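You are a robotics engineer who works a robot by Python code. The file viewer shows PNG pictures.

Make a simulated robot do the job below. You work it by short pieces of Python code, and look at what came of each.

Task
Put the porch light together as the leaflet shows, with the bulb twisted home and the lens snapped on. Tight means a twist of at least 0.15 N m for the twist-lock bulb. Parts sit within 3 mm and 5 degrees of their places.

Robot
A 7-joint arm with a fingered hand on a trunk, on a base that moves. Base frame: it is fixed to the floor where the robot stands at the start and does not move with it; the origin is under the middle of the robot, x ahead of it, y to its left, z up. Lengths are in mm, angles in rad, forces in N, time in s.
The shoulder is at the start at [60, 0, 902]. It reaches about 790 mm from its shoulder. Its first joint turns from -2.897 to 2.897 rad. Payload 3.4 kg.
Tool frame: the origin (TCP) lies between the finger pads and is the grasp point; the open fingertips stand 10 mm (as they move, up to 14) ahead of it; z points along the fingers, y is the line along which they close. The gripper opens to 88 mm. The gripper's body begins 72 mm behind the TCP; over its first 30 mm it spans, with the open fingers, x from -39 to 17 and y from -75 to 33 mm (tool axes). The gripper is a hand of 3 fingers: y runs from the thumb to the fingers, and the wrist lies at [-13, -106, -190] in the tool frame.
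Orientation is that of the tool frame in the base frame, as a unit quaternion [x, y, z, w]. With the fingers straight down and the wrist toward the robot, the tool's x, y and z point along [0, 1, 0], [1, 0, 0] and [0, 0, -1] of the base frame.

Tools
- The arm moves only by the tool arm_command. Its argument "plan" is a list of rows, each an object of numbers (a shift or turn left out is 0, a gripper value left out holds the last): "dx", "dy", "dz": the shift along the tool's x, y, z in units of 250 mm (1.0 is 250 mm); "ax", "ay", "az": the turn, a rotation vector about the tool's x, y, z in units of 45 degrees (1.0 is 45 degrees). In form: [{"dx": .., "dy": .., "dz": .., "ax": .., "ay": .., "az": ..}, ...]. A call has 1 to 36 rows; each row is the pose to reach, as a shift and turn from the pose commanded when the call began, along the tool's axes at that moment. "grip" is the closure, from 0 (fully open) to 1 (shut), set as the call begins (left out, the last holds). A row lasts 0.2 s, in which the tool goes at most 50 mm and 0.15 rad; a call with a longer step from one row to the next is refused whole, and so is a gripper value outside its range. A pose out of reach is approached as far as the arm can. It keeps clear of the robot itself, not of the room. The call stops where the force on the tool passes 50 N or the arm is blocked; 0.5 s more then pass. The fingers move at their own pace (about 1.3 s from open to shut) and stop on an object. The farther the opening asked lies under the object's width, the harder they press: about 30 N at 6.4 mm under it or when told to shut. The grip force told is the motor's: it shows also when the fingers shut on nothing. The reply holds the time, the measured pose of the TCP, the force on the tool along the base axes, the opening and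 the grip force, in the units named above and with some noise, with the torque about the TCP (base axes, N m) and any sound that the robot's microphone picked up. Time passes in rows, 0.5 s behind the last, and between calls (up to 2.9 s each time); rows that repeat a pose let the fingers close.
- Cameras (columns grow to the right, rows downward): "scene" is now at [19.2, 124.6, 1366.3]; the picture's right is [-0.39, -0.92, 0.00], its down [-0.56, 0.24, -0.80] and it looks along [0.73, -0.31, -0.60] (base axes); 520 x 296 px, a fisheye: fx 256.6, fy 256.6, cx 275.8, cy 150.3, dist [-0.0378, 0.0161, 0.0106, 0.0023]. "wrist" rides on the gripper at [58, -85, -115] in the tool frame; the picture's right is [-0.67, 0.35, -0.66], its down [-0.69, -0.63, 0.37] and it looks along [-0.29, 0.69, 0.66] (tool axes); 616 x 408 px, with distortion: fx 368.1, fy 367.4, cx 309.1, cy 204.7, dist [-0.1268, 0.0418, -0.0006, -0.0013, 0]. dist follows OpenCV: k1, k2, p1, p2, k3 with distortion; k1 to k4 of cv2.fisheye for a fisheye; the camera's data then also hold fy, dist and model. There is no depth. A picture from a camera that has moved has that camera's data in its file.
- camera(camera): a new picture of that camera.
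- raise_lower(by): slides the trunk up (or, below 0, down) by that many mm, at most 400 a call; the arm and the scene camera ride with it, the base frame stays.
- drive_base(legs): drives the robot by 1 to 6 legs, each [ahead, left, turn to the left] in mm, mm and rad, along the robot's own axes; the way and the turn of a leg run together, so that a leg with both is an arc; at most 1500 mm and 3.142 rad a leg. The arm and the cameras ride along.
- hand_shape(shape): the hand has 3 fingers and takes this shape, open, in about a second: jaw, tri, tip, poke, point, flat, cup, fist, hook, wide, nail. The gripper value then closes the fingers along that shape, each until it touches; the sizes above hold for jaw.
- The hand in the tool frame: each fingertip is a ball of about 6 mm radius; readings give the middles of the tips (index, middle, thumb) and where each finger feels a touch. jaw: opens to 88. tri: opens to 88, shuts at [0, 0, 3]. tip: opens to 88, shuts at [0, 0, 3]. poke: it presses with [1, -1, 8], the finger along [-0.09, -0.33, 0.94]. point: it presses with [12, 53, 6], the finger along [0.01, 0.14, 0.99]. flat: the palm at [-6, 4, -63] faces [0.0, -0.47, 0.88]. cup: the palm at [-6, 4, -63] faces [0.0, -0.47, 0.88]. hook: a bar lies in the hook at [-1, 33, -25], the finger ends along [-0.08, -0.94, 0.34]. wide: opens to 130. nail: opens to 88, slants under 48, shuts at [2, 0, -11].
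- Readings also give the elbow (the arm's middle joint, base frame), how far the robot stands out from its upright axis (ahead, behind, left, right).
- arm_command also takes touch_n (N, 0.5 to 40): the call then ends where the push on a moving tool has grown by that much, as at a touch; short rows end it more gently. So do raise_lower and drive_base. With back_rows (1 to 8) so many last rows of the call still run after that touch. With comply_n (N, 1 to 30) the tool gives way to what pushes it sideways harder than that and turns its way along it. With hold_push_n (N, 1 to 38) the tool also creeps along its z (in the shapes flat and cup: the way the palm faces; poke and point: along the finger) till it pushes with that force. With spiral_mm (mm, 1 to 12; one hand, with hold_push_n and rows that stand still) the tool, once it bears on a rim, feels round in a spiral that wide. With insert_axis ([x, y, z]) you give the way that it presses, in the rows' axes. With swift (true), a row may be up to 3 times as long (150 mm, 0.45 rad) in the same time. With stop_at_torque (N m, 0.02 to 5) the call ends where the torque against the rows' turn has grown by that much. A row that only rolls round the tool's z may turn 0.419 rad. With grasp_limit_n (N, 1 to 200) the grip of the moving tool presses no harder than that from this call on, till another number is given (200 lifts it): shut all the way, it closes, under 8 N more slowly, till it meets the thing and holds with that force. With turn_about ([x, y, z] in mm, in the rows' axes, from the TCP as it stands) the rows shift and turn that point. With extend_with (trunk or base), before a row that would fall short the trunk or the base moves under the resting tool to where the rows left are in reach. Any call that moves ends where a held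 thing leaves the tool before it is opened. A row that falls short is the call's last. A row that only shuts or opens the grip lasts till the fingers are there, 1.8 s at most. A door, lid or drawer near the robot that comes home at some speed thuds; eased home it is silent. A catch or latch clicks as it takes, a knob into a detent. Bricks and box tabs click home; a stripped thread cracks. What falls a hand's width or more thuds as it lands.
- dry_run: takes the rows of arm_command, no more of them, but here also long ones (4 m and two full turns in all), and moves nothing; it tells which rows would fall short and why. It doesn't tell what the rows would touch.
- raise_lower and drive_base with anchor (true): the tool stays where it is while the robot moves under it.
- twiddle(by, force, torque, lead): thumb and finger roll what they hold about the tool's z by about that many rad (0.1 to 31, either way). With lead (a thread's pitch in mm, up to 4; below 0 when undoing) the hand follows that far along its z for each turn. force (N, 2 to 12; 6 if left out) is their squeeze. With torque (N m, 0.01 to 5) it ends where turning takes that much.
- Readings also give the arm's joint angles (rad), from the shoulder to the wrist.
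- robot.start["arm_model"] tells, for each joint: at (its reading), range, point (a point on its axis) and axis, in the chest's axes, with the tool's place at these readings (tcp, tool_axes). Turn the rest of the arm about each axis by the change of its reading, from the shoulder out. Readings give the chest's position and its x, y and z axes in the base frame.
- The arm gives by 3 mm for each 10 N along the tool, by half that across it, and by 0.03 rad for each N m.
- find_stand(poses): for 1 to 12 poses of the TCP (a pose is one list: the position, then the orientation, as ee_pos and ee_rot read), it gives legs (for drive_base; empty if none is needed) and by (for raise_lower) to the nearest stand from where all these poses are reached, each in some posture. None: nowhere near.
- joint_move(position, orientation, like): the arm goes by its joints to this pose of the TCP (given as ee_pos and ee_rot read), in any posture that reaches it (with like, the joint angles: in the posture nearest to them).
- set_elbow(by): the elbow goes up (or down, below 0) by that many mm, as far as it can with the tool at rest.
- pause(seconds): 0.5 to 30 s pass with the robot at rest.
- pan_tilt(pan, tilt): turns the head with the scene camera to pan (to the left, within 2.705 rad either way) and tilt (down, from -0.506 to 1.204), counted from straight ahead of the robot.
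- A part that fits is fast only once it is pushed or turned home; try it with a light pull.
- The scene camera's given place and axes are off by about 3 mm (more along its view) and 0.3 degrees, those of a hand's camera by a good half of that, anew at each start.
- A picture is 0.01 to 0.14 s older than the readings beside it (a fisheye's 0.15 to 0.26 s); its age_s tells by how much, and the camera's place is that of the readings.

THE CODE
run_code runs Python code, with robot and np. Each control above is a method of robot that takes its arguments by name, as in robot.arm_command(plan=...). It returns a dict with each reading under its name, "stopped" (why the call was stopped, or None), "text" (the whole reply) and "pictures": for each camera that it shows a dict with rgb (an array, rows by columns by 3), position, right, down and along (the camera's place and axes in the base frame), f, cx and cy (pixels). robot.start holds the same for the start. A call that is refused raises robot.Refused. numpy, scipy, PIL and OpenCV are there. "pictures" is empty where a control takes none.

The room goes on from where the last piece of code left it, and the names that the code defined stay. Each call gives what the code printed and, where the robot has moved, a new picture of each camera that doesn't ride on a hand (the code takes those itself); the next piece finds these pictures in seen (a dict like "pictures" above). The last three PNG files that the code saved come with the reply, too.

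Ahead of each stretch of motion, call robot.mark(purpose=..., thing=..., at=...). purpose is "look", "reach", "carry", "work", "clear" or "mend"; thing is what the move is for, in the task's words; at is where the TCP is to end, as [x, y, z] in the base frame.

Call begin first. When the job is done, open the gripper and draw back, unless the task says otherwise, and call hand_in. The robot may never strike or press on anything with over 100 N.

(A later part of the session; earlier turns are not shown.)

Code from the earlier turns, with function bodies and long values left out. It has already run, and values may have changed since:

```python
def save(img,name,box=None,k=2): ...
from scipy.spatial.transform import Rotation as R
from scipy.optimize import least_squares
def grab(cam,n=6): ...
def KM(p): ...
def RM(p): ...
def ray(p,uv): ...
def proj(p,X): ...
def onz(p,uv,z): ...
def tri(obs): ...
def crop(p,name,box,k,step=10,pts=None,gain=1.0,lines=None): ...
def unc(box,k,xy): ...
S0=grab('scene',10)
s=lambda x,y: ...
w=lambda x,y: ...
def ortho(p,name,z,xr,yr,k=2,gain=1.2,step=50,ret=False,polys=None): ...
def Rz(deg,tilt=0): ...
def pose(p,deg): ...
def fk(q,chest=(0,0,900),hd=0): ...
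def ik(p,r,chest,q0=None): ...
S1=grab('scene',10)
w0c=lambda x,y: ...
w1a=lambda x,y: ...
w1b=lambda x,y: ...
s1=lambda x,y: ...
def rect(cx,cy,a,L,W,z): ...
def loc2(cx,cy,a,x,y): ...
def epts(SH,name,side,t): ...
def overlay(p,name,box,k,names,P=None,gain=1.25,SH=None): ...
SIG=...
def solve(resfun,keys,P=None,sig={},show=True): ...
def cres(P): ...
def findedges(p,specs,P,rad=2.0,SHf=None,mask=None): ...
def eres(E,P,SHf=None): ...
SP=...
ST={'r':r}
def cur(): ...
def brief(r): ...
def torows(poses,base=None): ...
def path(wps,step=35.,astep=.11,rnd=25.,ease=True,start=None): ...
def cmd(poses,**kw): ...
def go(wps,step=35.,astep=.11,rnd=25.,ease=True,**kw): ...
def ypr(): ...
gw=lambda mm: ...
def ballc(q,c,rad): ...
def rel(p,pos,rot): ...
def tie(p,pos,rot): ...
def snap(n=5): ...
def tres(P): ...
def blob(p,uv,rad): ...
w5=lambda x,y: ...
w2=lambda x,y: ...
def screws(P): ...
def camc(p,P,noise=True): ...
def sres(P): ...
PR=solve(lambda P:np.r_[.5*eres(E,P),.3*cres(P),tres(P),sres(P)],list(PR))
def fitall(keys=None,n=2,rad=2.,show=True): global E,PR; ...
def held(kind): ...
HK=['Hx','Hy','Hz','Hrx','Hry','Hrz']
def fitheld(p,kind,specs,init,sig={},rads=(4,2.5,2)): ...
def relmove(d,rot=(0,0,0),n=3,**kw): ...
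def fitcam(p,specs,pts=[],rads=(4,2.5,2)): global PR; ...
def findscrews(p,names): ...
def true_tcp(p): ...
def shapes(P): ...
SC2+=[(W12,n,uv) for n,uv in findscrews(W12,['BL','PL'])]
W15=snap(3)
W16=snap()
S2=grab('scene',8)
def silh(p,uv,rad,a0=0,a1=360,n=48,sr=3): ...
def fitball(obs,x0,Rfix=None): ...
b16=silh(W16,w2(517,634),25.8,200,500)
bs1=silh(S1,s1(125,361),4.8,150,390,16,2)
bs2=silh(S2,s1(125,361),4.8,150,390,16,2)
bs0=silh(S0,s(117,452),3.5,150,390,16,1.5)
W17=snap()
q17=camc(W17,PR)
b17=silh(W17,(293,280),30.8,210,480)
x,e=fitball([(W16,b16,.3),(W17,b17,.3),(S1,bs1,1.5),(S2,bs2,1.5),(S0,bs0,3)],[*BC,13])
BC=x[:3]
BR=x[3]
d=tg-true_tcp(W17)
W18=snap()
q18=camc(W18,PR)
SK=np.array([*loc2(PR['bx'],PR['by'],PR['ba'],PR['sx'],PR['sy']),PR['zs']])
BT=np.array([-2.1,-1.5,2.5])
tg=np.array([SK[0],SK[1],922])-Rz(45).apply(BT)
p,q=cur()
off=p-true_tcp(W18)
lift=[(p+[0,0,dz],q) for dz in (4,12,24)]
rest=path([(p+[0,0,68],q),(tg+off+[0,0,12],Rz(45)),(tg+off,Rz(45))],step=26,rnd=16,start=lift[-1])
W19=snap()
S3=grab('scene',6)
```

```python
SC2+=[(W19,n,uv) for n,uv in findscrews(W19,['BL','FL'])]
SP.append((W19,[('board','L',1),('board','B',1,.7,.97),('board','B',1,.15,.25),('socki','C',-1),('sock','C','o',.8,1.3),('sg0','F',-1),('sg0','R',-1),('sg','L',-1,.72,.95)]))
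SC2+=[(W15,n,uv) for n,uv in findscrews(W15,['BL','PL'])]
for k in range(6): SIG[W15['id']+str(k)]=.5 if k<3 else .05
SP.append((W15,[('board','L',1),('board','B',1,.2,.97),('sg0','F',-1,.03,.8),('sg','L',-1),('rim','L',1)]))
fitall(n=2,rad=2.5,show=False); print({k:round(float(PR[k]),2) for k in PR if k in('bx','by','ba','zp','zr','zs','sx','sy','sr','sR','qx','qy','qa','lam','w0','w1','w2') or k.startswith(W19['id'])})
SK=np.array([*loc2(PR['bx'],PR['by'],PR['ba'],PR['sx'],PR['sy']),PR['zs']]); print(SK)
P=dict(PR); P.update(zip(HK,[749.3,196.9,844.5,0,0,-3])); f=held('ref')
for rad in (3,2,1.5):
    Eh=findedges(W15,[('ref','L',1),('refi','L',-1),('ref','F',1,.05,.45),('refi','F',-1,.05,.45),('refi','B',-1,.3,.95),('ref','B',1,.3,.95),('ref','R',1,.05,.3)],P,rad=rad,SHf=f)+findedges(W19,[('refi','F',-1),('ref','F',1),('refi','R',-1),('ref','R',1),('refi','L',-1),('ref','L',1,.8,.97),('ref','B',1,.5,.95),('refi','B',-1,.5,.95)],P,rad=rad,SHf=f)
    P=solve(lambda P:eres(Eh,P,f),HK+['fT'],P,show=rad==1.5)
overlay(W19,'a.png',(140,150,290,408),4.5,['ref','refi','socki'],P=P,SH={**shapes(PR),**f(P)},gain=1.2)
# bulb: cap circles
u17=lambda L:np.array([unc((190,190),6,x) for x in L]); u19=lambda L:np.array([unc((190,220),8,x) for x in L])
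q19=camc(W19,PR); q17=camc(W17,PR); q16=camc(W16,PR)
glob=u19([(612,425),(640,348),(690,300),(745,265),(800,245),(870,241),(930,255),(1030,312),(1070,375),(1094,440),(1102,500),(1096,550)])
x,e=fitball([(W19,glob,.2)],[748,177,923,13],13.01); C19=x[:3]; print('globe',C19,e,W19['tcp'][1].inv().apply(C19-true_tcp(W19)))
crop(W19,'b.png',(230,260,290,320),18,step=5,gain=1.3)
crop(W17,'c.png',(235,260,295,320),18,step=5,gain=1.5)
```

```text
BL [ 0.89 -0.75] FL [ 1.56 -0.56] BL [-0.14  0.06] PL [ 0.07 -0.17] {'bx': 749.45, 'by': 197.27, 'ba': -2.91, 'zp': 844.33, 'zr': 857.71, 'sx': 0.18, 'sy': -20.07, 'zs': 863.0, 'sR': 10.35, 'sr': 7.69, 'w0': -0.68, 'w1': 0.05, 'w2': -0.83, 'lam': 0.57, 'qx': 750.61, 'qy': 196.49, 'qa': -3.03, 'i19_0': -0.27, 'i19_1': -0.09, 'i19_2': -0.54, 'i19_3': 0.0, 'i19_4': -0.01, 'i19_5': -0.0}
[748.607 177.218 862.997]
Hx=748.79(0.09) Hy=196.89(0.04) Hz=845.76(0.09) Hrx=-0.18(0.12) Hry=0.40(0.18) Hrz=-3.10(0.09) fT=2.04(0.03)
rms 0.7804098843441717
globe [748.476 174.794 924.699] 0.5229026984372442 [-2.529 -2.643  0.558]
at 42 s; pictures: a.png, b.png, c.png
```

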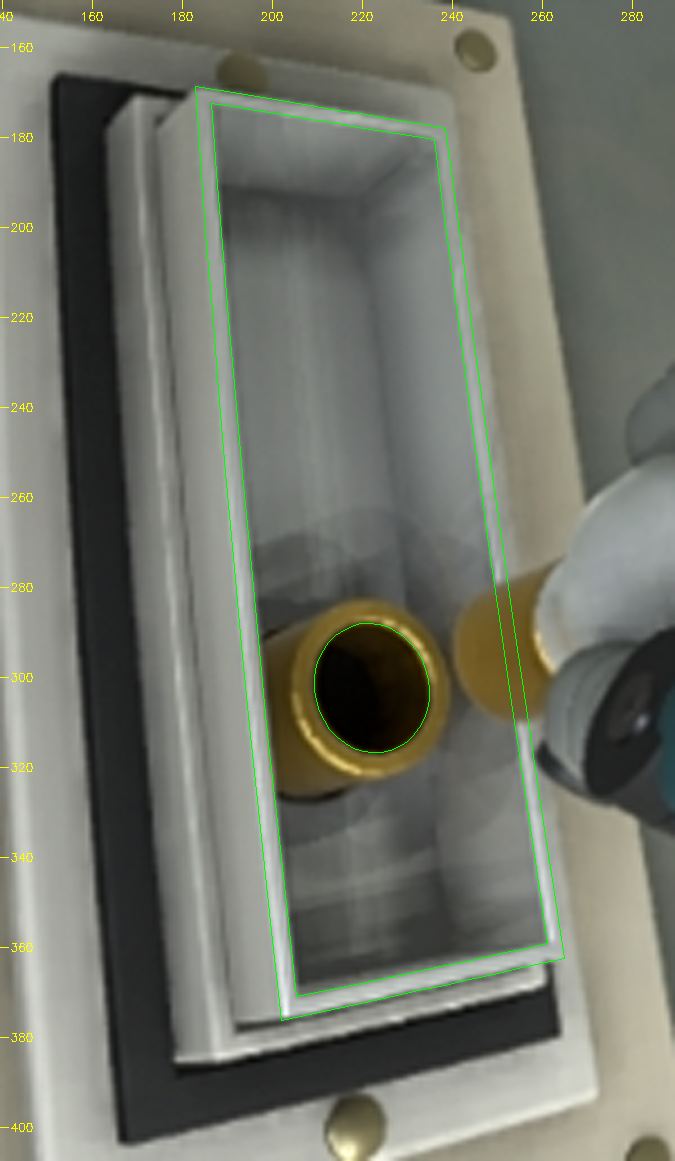

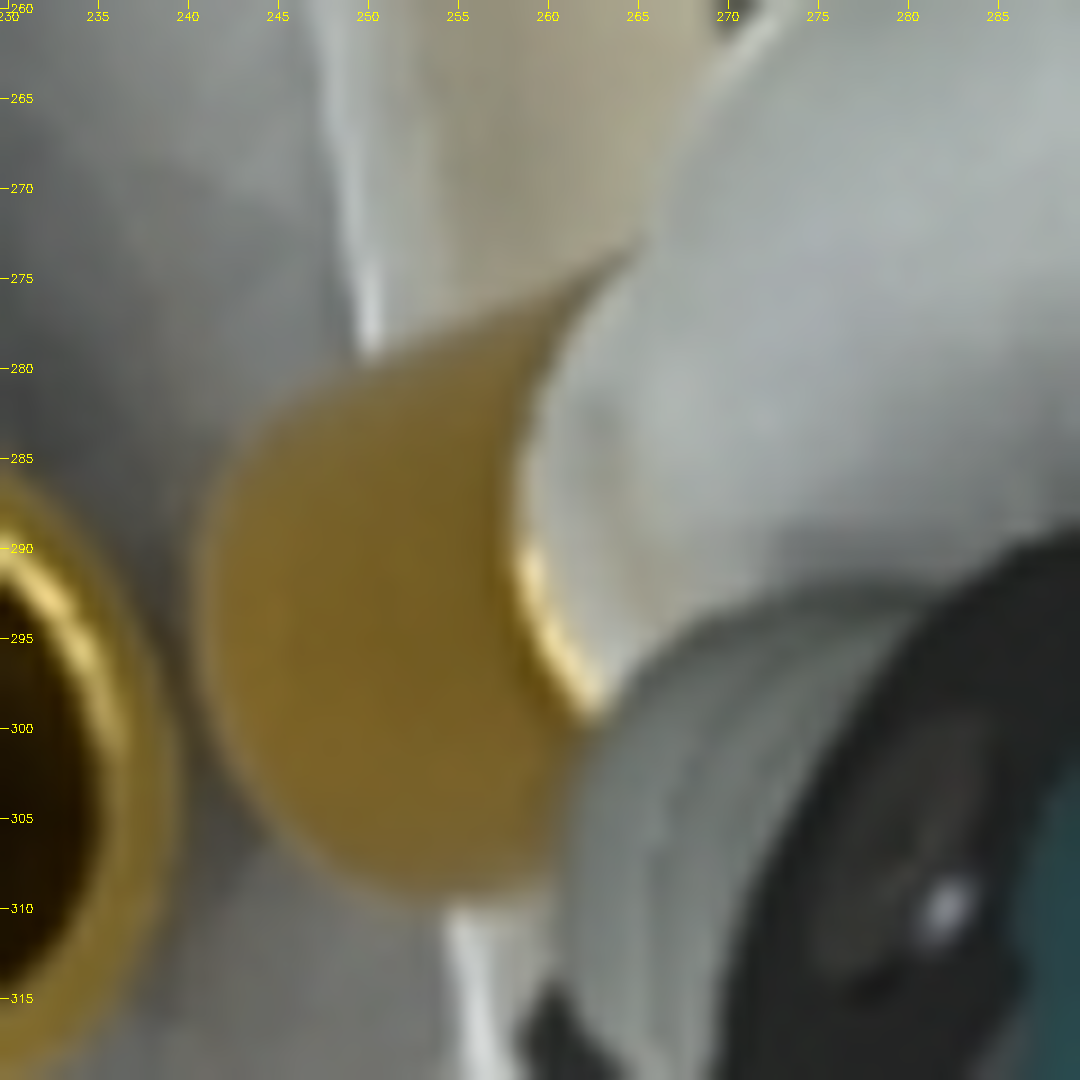

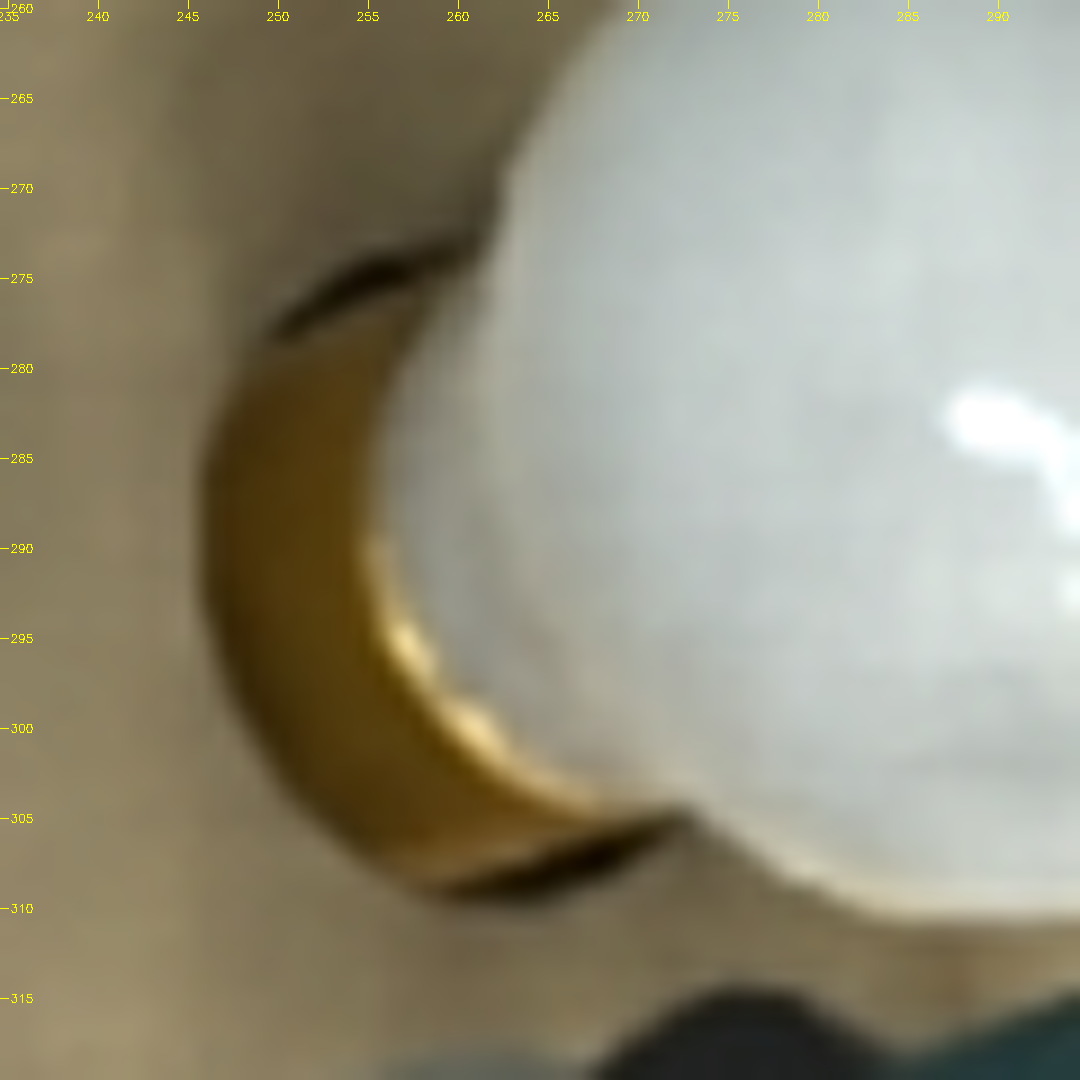

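```python
a17=np.array([unc((235,260),18,x) for x in [(430,292),(395,370),(378,450),(383,540),(410,625),(470,712),(550,775)]])
a19=np.array([unc((230,260),18,x) for x in [(630,255),(575,310),(535,395),(515,480),(518,570),(545,650),(585,715)]])
e19=np.array([unc((230,260),18,x) for x in [(280,405),(225,480),(195,570),(200,670),(235,770),(300,850),(380,900),(470,910)]])
l19=np.array([unc((230,260),18,x) for x in [(360,352),(470,312),(570,275),(545,882)]])
l17=np.array([unc((235,260),18,x) for x in [(290,335),(400,298),(450,880),(560,835)]])
def circres(q,pts,c,ax,rad):
    d=ray(q,pts); t=((c-q['position'])@ax)/(d@ax); return np.linalg.norm(q['position']+d*t[:,None]-c,axis=1)-rad
def cylres(q,pts,c,ax,rad):
    d=ray(q,pts); n=np.cross(d,ax); n/=np.linalg.norm(n,axis=1)[:,None]; return np.abs(n@(c-q['position']))-rad
def sphres(q,pts,c,rad): return np.linalg.norm(np.cross(c-q['position'],ray(q,pts)),axis=1)-rad
axf=lambda a,b:np.array([a,b,-1])/np.sqrt(1+a*a+b*b)
t19=true_tcp(W19); r19=W19['tcp'][1]
def fb(x):
    C=x[:3]; ax=axf(*x[3:5]); d1,r1,d2,rb=x[5:9]; C0=x[9:12]; ax0=axf(*x[12:14])
    ct=r19.inv().apply(C-t19)
    return np.r_[sphres(q19,glob,C,13.0)/.2,circres(q19,a19,C+ax*d1,ax,r1)/.2,circres(q19,e19,C+ax*d2,ax,rb)/.2,cylres(q19,l19,C,ax,rb)/.2,
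      sphres(q17,b17,C0,13.0)/.4,(C0-BC)/1,circres(q17,a17,C0+ax0*d1,ax0,r1)/.2,cylres(q17,l17,C0,ax0,rb)/.2,x[12:14]/.015,(ct-[-1.9,-1.9,2.0])/[.7,.7,1.2]]
s_=least_squares(fb,[*C19,0,0,17,7,32,7,*BC,0,0]); x=s_.x; sd=np.sqrt(np.diag(np.linalg.inv(s_.jac.T@s_.jac)))
print(x,sd,np.sqrt(np.mean(s_.fun**2)),sep='\n')
Cb=x[:3]; axb=axf(*x[3:5]); D1,R1,D2,RB=x[5:9]; tip=Cb+axb*D2; print('tip',tip,'socket',SK,'centre in tool',r19.inv().apply(Cb-t19))
q3=camc(S3,PR)
crop(S3,'a.png',(300,160,345,210),20,step=5,pts=proj(q3,[Cb,tip,SK]),gain=1.3)
```

```text
[748.7   174.87  924.467   0.001   0.022  17.028   7.437  31.859   7.368 828.555 363.571 862.759  -0.      0.006]
[0.485 0.158 0.495 0.025 0.006 0.405 0.187 0.945 0.08  0.443 0.101 0.439 0.015 0.005]
0.49935337845991296
tip [748.736 175.567 892.615] socket [748.607 177.218 862.997] centre in tool [-2.635 -2.431  0.791]
at 42 s; pictures: a.png
```

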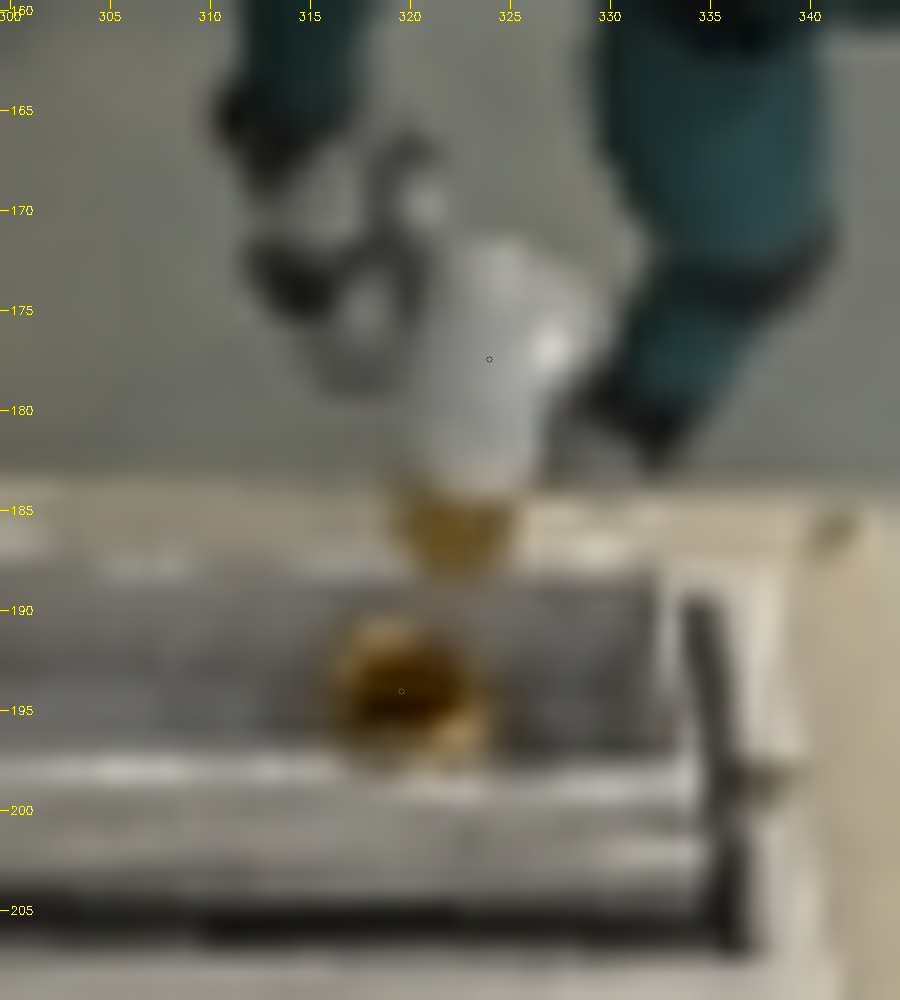

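```python
robot.mark(purpose='carry',thing='bulb',at=[749,180.8,883])
p,q=cur(); Q=R.from_euler('x',-1.1,degrees=True); d=np.array([-0.1,2.3,-27.4])
r=cmd([(p+d*[a,a,b],R.from_rotvec(Q.as_rotvec()*a)*q) for a,b in((.4,.15),(.8,.45),(1,.75),(1,.93),(1,1))]); print(ypr())
W20=snap(); print(true_tcp(W20))
fitcam(W20,[('board','L',1),('board','B',1,.85,.97),('sg0','F',-1),('sg0','R',-1,.05,.6),('sg','L',-1,.72,.95)],findscrews(W20,['BL','FL']))
print(true_tcp(W20))
overlay(W20,'a.png',(220,235,340,345),9,['sock','socki'],gain=1.3)
```

```text
time_s: 43.5 | ee_pos: [748.5, 182.5, 897.0] | ee_rot: [0.38, 0.925, -0.01, 0.004] | force: [0.4, -0.5, -1.1] | ft_torque: [-0.01, 0.01, -0.01] | grip_width: 15.0 | finger_force: 15.1 | fingertips: [[6.1, 11.9, 3.8], [-10.8, 12.6, 2.5], [-1.2, -17.4, 1.5]] | touch: [[3.4, 9.0, 3.7], [-8.6, 10.5, 3.1], [-1.3, -13.6, 2.9]] | joint angles: [0.138, -0.148, 0.04, 2.072, 0.632, 0.887, -1.222] | joints allow a turn about the tool's z of: [3.316, -2.269]
(array([748.5, 182.5, 897. ]), array([-0.859,  0.886, 45.327]))
given-tied [ 1.055 -1.431  1.342]
[749.103 181.683 897.767]
BL [0.13 0.98] FL [1.03 1.37] i20_0=-0.41(0.16) i20_1=-0.26(0.24) i20_2=-0.41(0.29) i20_3=0.41(0.19) i20_4=-0.15(0.10) i20_5=0.10(0.08)
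rms 0.9660988999562948
[748.416 180.419 896.95 ]
at 43 s; pictures: scene, a.png
```

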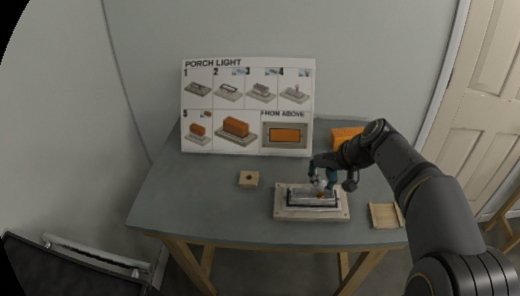

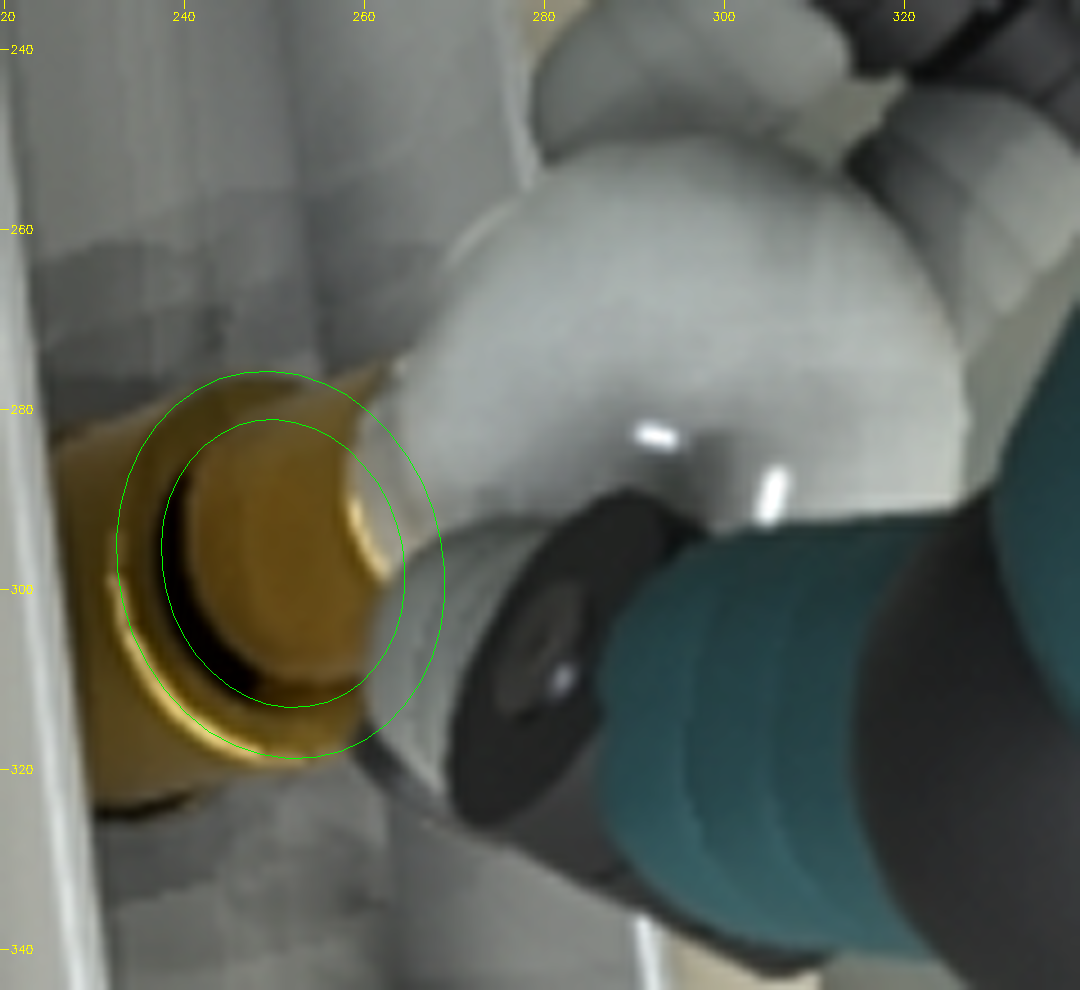

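```python
for k in range(6): PR[W20['id']+str(k)]=0
fitcam(W20,[('board','L',1),('board','B',1,.85,.97),('sg0','F',-1),('socki','C',-1,.42,.62)],findscrews(W20,['BL','FL']),rads=(3,2))
q20=camc(W20,PR); q19=camc(W19,PR)
def carry(X,qa,qb,vec=False):
    Ma,Mb=RM(qa),RM(qb)
    return (X@Ma.T)@Mb if vec else ((X-qa['position'])@Ma.T)@Mb+qb['position']
C20=carry(Cb,q19,q20); ax20=carry(axb,q19,q20,True); tip20=C20+ax20*D2; print(C20,ax20,tip20,SK,true_tcp(W20))
def circ3(c,ax,rad):
    a=np.cross(ax,[1,0,0]); a/=np.linalg.norm(a); b=np.cross(ax,a); t=np.linspace(0,2*np.pi,40); return c+rad*(np.cos(t)[:,None]*a+np.sin(t)[:,None]*b)
crop(W20,'a.png',(222,265,282,330),16,step=5,gain=1.7,lines=[proj(q20,circ3(tip20,ax20,RB)),proj(q20,circ3(SK,[0,0,1],PR['sr'])),proj(q20,circ3(SK,[0,0,1],PR['sR']))])
```

```text
BL [0.13 0.98] FL [1.03 1.37] i20_0=-0.86(0.14) i20_1=0.03(0.16) i20_2=1.04(0.26) i20_3=-0.04(0.08) i20_4=0.01(0.07) i20_5=-0.01(0.05)
rms 0.34855671667605664
[748.394 178.11  898.074] [ 0.001  0.    -1.   ] [748.412 178.119 866.215] [748.607 177.218 862.997] [748.252 181.805 898.824]
Traceback (most recent call last):
  File "code44", line 11, in <module>
    crop(W20,'a.png',(222,265,282,330),16,step=5,gain=1.7,lines=[proj(q20,circ3(tip20,ax20,RB)),proj(q20,circ3(SK,[0,0,1],PR['sr'])),proj(q20,circ3(SK,[0,0,1],PR['sR']))])
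                                                                                                         ~~~~~^^^^^^^^^^^^^^^^^^^^^
  File "code44", line 10, in circ3
    a=np.cross(ax,[1,0,0]); a/=np.linalg.norm(a); b=np.cross(ax,a); t=np.linspace(0,2*np.pi,40); return c+rad*(np.cos(t)[:,None]*a+np.sin(t)[:,None]*b)
                            ^^^^^^^^^^^^^^^^^^^^
numpy._core._exceptions._UFuncOutputCastingError: Cannot cast ufunc 'divide' output from dtype('float64') to dtype('int64') with casting rule 'same_kind'
at 43 s; pictures: none, as the robot has not moved
```

```python
p,q=cur()
r=cmd([(p+[0.2,-.85,-dz],q) for dz in (0.5,2,4,6.5,9,11.5,14,16,18,20)],touch_n=4); print(ypr())
W21=snap(); print(true_tcp(W21))
fitcam(W21,[('board','L',1),('board','B',1,.88,.97),('sg0','F',-1)],findscrews(W21,['BL','FL']),rads=(3,2))
q21=camc(W21,PR); C21=carry(Cb,q19,q21); ax21=carry(axb,q19,q21,True); print(C21,ax21,C21+ax21*D2)
def circ3(c,ax,rad):
    a=np.cross(ax,[1.,0,0]); a/=np.linalg.norm(a); b=np.cross(ax,a); t=np.linspace(0,2*np.pi,40); return c+rad*(np.cos(t)[:,None]*a+np.sin(t)[:,None]*b)
crop(W21,'a.png',(220,235,340,345),9,step=10,gain=1.4,lines=[proj(q21,ballc(q21,C21,13)),proj(q21,circ3(SK,[0,0,1],PR['sR']))])
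```

```text
time_s: 44.9 | ee_pos: [748.4, 180.4, 896.2] | ee_rot: [0.38, 0.925, -0.01, 0.004] | force: [-0.5, -0.1, 1.4] | ft_torque: [0.0, -0.01, 0.01] | grip_width: 15.4 | finger_force: 14.9 | fingertips: [[6.9, 10.5, 2.5], [-10.8, 12.6, 2.5], [-1.1, -18.2, 2.7]] | touch: [[3.7, 8.9, 2.6], [-7.7, 10.0, 3.4], [-0.7, -14.5, 2.1]] | joint angles: [0.14, -0.145, 0.037, 2.072, 0.635, 0.885, -1.229] | joints allow a turn about the tool's z of: [3.316, -2.269] | stopped in row 5: the force on the tool changed by as much as was asked; the commanded pose now lies on the row's line, as far along as the tool got
STOPPED stopped in row 5: the force on the tool changed by as much as was asked; the commanded pose now lies on the row's line, as far along as the tool got
(array([748.4, 180.4, 896.2]), array([-0.859,  0.886, 45.327]))
given-tied [ 0.595 -0.601  1.782]
[748.74  180.057 897.218]
BL [-0.18  0.58] FL [-0.08  0.88] i21_0=-0.20(0.15) i21_1=0.11(0.26) i21_2=0.39(0.33) i21_3=0.02(0.09) i21_4=-0.01(0.08) i21_5=-0.04(0.06)
rms 0.269224695788665
[748.69  176.559 896.877] [ 0.001  0.001 -1.   ] [748.733 176.59  865.018]
at 45 s; pictures: scene, a.png
```

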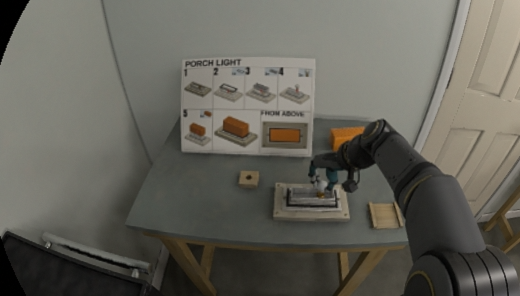

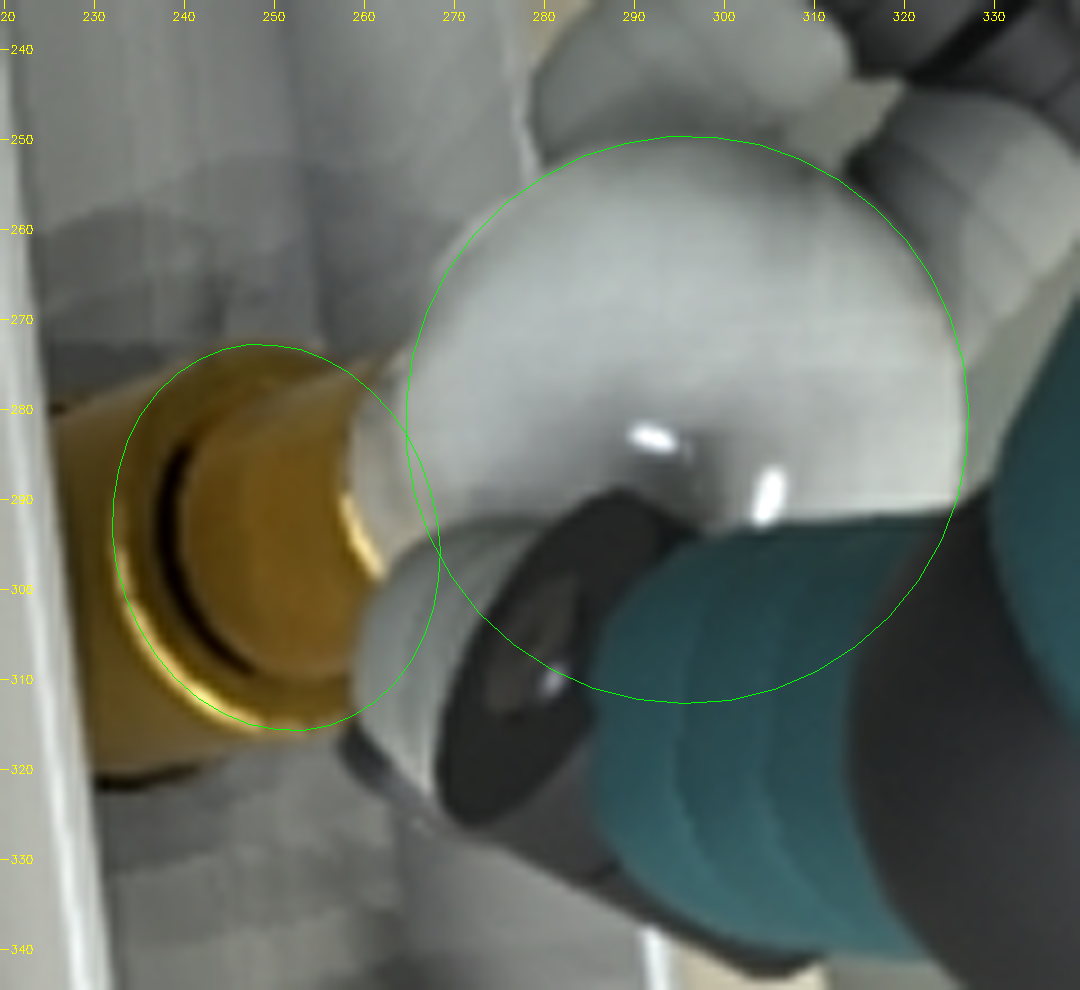

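```python
e21=e19.copy()
f=lambda c:circres(q21,e21,np.array([c[0],c[1],SK[2]]),np.array([0,0,1.]),c[2])
s_=least_squares(f,[749,177,7.4]); print(s_.x,s_.fun)
s_=least_squares(lambda c:f([*c,7.45]),[749,177]); print(s_.x,s_.fun, s_.x-SK[:2])
crop(W21,'a.png',(225,268,270,322),20,step=5,gain=1.9,pts=e21,lines=[proj(q21,circ3(SK,[0,0,1],PR['sr']))])
```

```text
[750.105 176.675   7.438] [ 0.015 -0.05   0.048 -0.007  0.008 -0.032  0.021 -0.003]
[750.12  176.678] [ 0.007 -0.052  0.049 -0.004  0.011 -0.031  0.019 -0.011] [ 1.512 -0.54 ]
at 45 s; pictures: a.png
```

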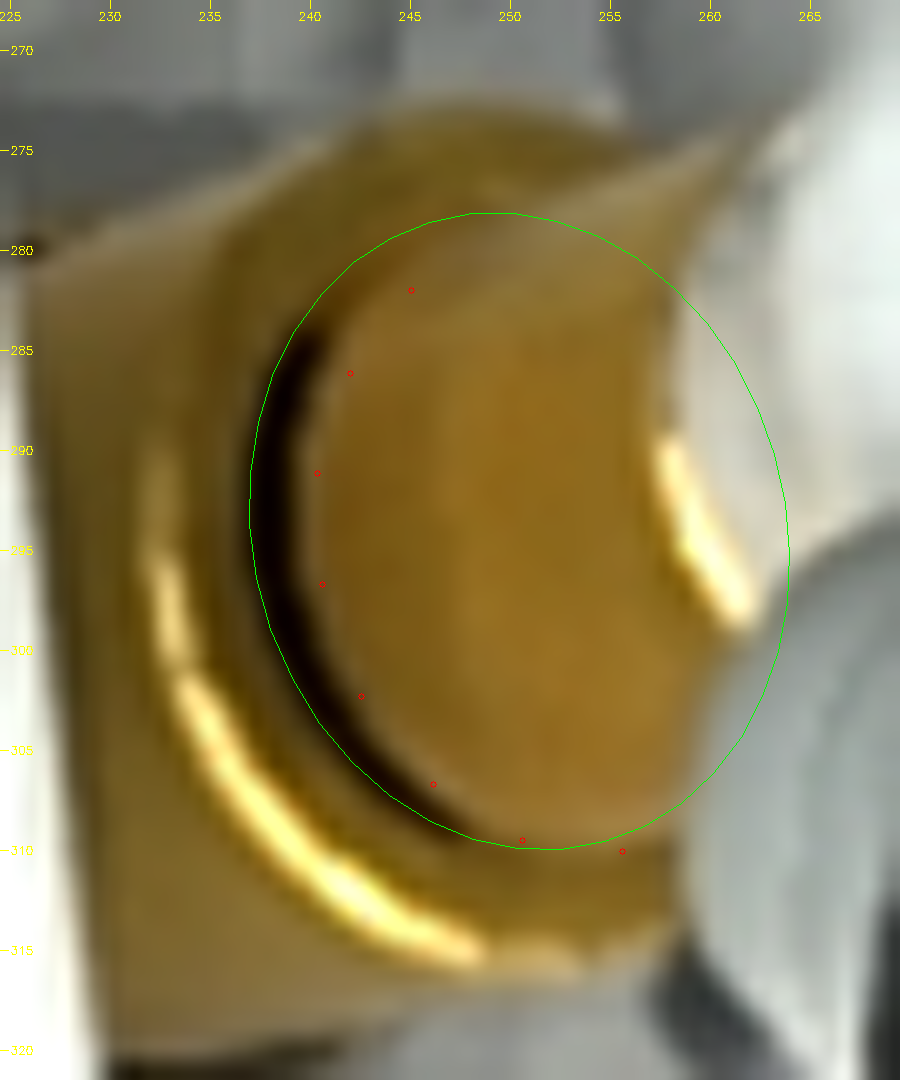

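```python
p,q=cur(); Q=R.from_euler('y',0.7,degrees=True)
r=cmd([(p+np.array([-.6,.45,0])*a,R.from_rotvec(Q.as_rotvec()*a)*q) for a in (.5,1,1,1,1,1,1,1,1,1)],hold_push_n=4); print(ypr())
W22=snap(); print(true_tcp(W22))
fitcam(W22,[('board','L',1),('board','B',1,.88,.97),('sg0','F',-1)],findscrews(W22,['BL','FL']),rads=(3,2))
q22=camc(W22,PR); C22=carry(Cb,q19,q22); ax22=carry(axb,q19,q22,True); print(C22,ax22,C22+ax22*D2)
crop(W22,'a.png',(220,235,340,345),9,step=10,gain=1.4,lines=[proj(q22,ballc(q22,C22,13)),proj(q22,circ3(SK,[0,0,1],PR['sR']))])
```

```text
time_s: 47.0 | ee_pos: [748.9, 181.1, 886.7] | ee_rot: [0.38, 0.925, -0.013, -0.002] | force: [0.2, 0.3, 4.4] | mean force: [0.6, 0.15, 0.82] | ft_torque: [0.06, -0.05, -0.03] | grip_width: 15.1 | finger_force: 14.5 | fingertips: [[4.4, 11.6, 2.5], [-9.9, 13.2, 4.2], [-0.5, -16.9, 1.9]] | touch: [[3.3, 9.4, 2.8], [-8.1, 10.1, 2.8], [-0.1, -13.9, 1.6]] | joint angles: [0.136, -0.131, 0.037, 2.086, 0.639, 0.871, -1.236] | joints allow a turn about the tool's z of: [3.491, -2.269]
(array([748.9, 181.1, 886.7]), array([-0.354,  1.465, 45.329]))
given-tied [-1.396  0.387  1.986]
[748.102 181.321 887.835]
BL [-0.61 -0.55] FL [-0.26 -0.44] i22_0=-0.20(0.15) i22_1=-0.73(0.26) i22_2=0.42(0.32) i22_3=0.01(0.09) i22_4=-0.03(0.08) i22_5=-0.07(0.06)
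rms 0.29066228340421474
[748.035 176.988 887.52 ] [-0.012  0.001 -1.   ] [747.647 177.018 855.664]
at 47 s; pictures: scene, a.png
```

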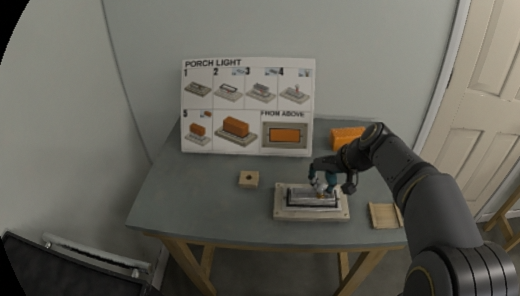

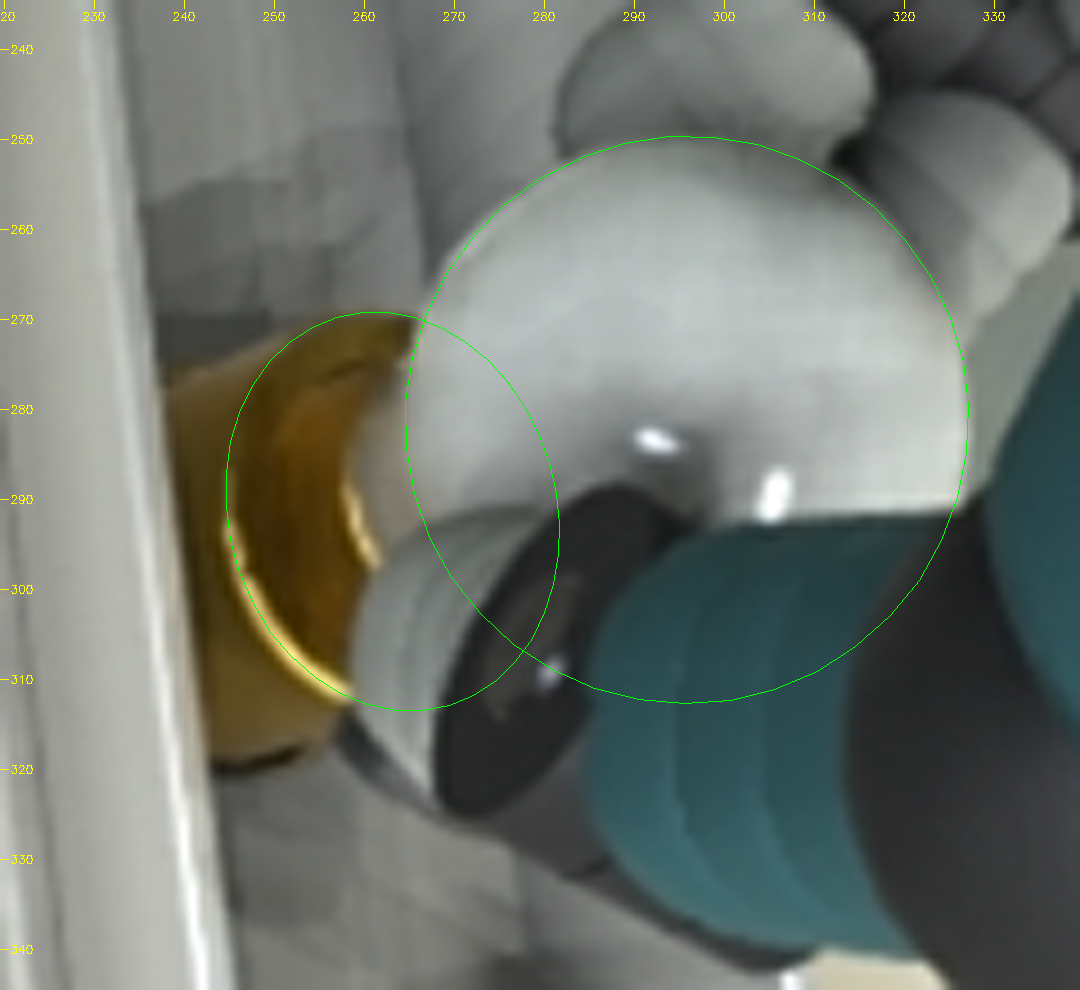

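```python
robot.mark(purpose='work',thing='bulb',at=[748.6,181,881])
p,q=cur(); Q=R.from_euler('xy',(0.35,-0.9),degrees=True)
r=cmd([(p+np.array([.3,0,0])*a,R.from_rotvec(Q.as_rotvec()*a)*q) for a in (.5,1,1,1,1,1,1,1)],hold_push_n=8); print(ypr())
W23=snap(); print(true_tcp(W23))
fitcam(W23,[('board','L',1),('board','B',1,.88,.97),('sg0','F',-1)],findscrews(W23,['BL','FL']),rads=(3,2))
q23=camc(W23,PR); C23=carry(Cb,q19,q23); ax23=carry(axb,q19,q23,True); print(C23,ax23)
crop(W23,'a.png',(220,235,340,345),9,step=10,gain=1.4,lines=[proj(q23,ballc(q23,C23,13)),proj(q23,circ3(SK,[0,0,1],PR['sR']))])
```

```text
time_s: 48.8 | ee_pos: [748.9, 180.9, 886.4] | ee_rot: [0.381, 0.925, -0.005, 0.005] | force: [1.1, 0.7, 7.2] | mean force: [1.02, 0.67, 7.3] | ft_torque: [-0.02, -0.01, -0.02] | grip_width: 15.1 | finger_force: 15.3 | fingertips: [[4.4, 11.6, 2.5], [-9.1, 12.9, 3.4], [0.0, -16.8, 3.2]] | touch: [[3.4, 9.4, 3.7], [-7.8, 9.7, 2.6], [-1.2, -13.7, 1.6]] | joint angles: [0.136, -0.14, 0.03, 2.103, 0.663, 0.857, -1.264] | joints allow a turn about the tool's z of: [3.84, -2.618]
(array([748.9, 180.9, 886.4]), array([-0.748,  0.311, 45.225]))
given-tied [-1.463 -0.27   1.588]
[748.065 180.746 887.307]
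BL [-0.49  0.16] FL [-0.14  0.41] i23_0=-0.26(0.16) i23_1=-0.32(0.26) i23_2=0.60(0.32) i23_3=0.02(0.09) i23_4=-0.03(0.08) i23_5=-0.05(0.06)
rms 0.24631537857368654
[747.951 176.825 887.143] [ 0.005  0.01  -1.   ]
at 49 s; pictures: scene, a.png
```

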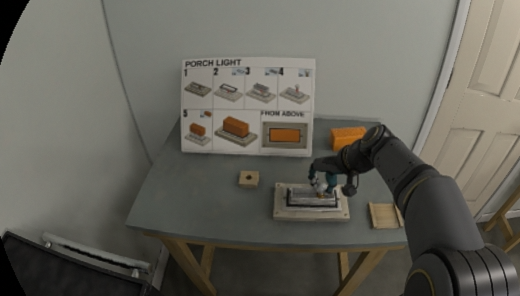

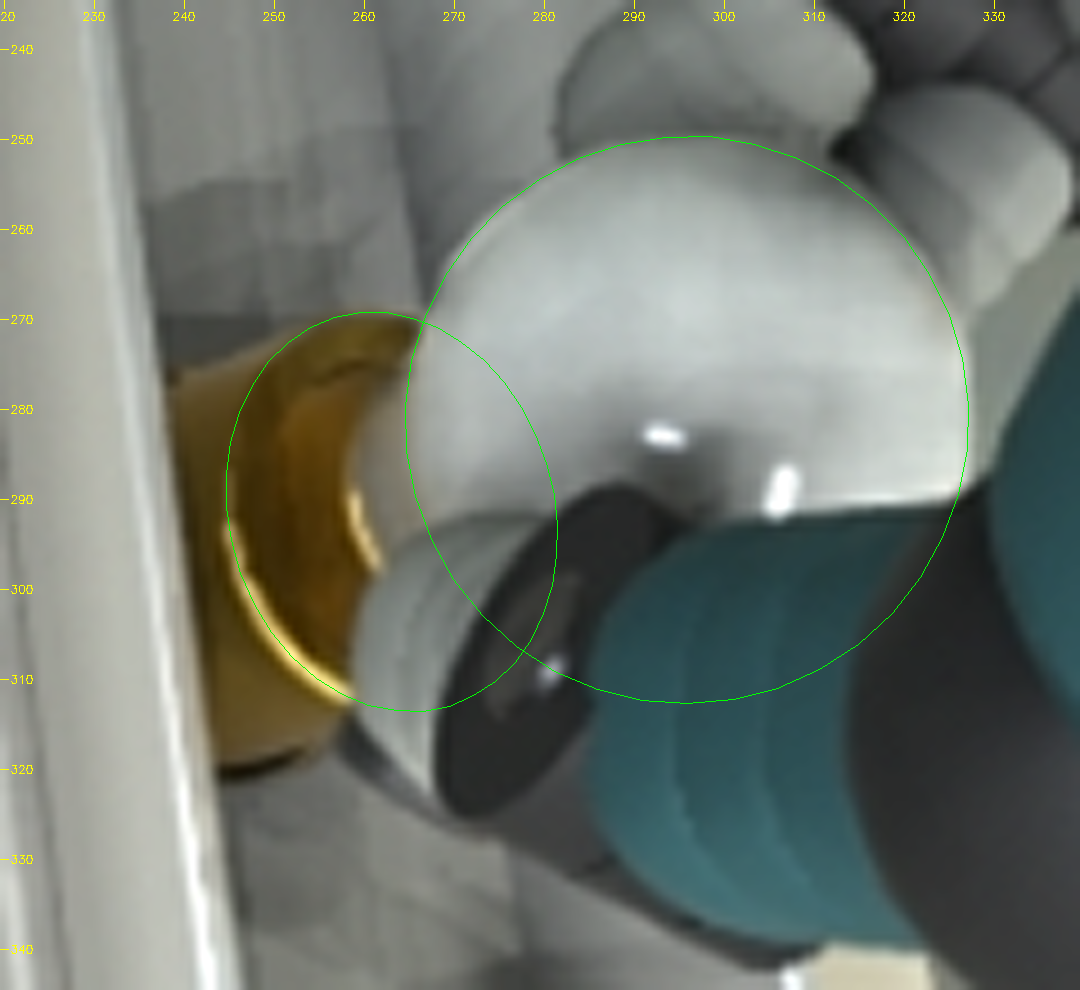

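```python
p,q=cur(); c=p+q.apply([-2.3,-1.7,1.5])
def twist(angs):
    out=[]
    for a in angs:
        Q=R.from_euler('z',-a); out.append((c+Q.apply(p-c),Q*q))
    return out
angs=np.cumsum([.035]+[.07]*29)
d=robot.dry_run(plan=torows(twist(angs))); print(d['text'])
if 'every row is in reach' in d['text']:
    r=cmd(twist(angs),hold_push_n=5,stop_at_torque=0.2,grasp_limit_n=18); print(ypr())
    W24=snap(); print(true_tcp(W24))
    overlay(W24,'a.png',(0,60,420,408),3,['board','sock'],gain=1.3)
```

```text
every row is in reach
fingertips at the last pose, as now bent (base frame): [[759.0, 167.0, 880.0], [747.0, 162.0, 879.0], [747.0, 193.0, 880.0]]
time_s: 56.9 | ee_pos: [754.4, 177.3, 884.0] | ee_rot: [0.988, 0.154, -0.009, 0.002] | force: [8.8, 2.2, 2.7] | ft_torque: [-0.02, -0.08, 0.19] | grip_width: 14.5 | finger_force: 17.7 | fingertips: [[5.8, 8.5, 3.3], [-7.7, 13.1, 2.4], [-1.3, -15.8, 1.9]] | touch: [[4.2, 6.8, 2.2], [-7.5, 10.7, 3.0], [-1.8, -12.9, 2.2]] | joint angles: [1.447, -0.517, 1.588, 1.869, -0.133, 1.178, 1.464] | joints allow a turn about the tool's z of: [1.396, -4.538]
(array([754.4, 177.3, 884. ]), array([ -1.054,  -0.068, -72.281]))
given-tied [-0.215 -1.701  0.536]
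[754.277 176.328 884.306]
at 57 s; pictures: scene, a.png
```

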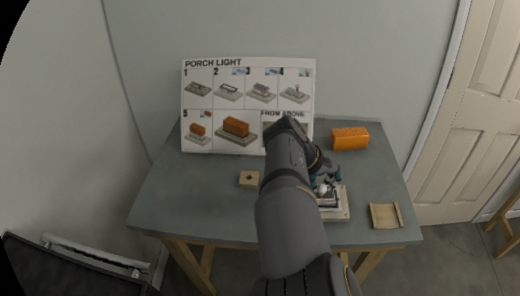

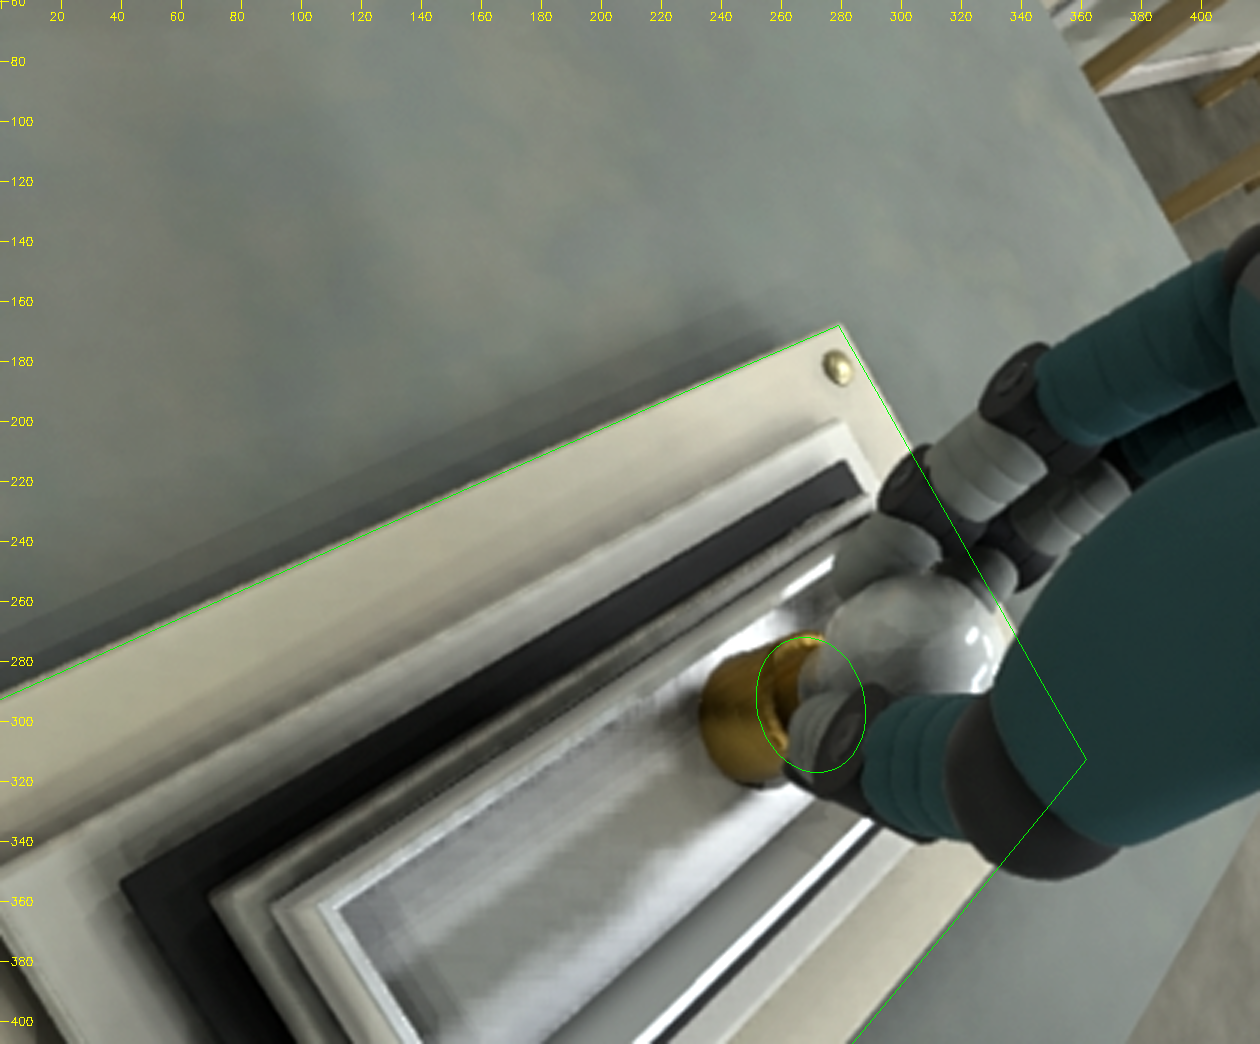

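```python
def tb(r):
    F=np.array(r['force']); T=np.array(r['ft_torque']); d=(true_tcp(W24)-SK)[:2]/1000
    return T[2]+d[0]*F[1]-d[1]*F[0]
print(tb(r))
r=robot.pause(seconds=0.5); ST['r']=r; brief(r); print(tb(r))
fitcam(W24,[('board','B',1,.1,.9),('board','R',1,.75,.97),('sg','B',-1),('sg','L',-1,.05,.3)],findscrews(W24,['BR']),rads=(3,2))
q24=camc(W24,PR); print(true_tcp(W24))
crop(W24,'a.png',(225,235,345,345),9,step=10,gain=1.4,lines=[proj(q24,ballc(q24,np.array([SK[0],SK[1],z]),13)) for z in (884,887)]+[proj(q24,circ3(SK,[0,0,1],PR['sR']))])
```

```text
0.21030408877777437
time_s: 57.4 | ee_pos: [754.4, 177.4, 883.9] | ee_rot: [0.988, 0.153, -0.009, 0.0] | force: [9.1, 1.9, 2.3] | mean force: [8.95, 2.04, 3.05] | ft_torque: [-0.06, -0.01, 0.19] | grip_width: 14.5 | finger_force: 17.6 | fingertips: [[5.8, 8.5, 3.3], [-10.1, 14.2, 3.2], [-1.3, -15.8, 1.9]] | touch: [[3.5, 7.0, 2.5], [-8.2, 9.8, 4.1], [-2.1, -12.1, 2.1]] | joint angles: [1.449, -0.517, 1.59, 1.868, -0.133, 1.178, 1.466]
0.2088701299378021
BR [ 0.73 -1.21] i24_0=0.13(0.14) i24_1=-0.47(0.07) i24_2=-2.61(0.52) i24_3=-0.58(0.26) i24_4=0.20(0.20) i24_5=-0.06(0.05)
rms 1.0359843207500397
[754.896 176.962 880.562]
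at 57 s; pictures: scene, a.png
```

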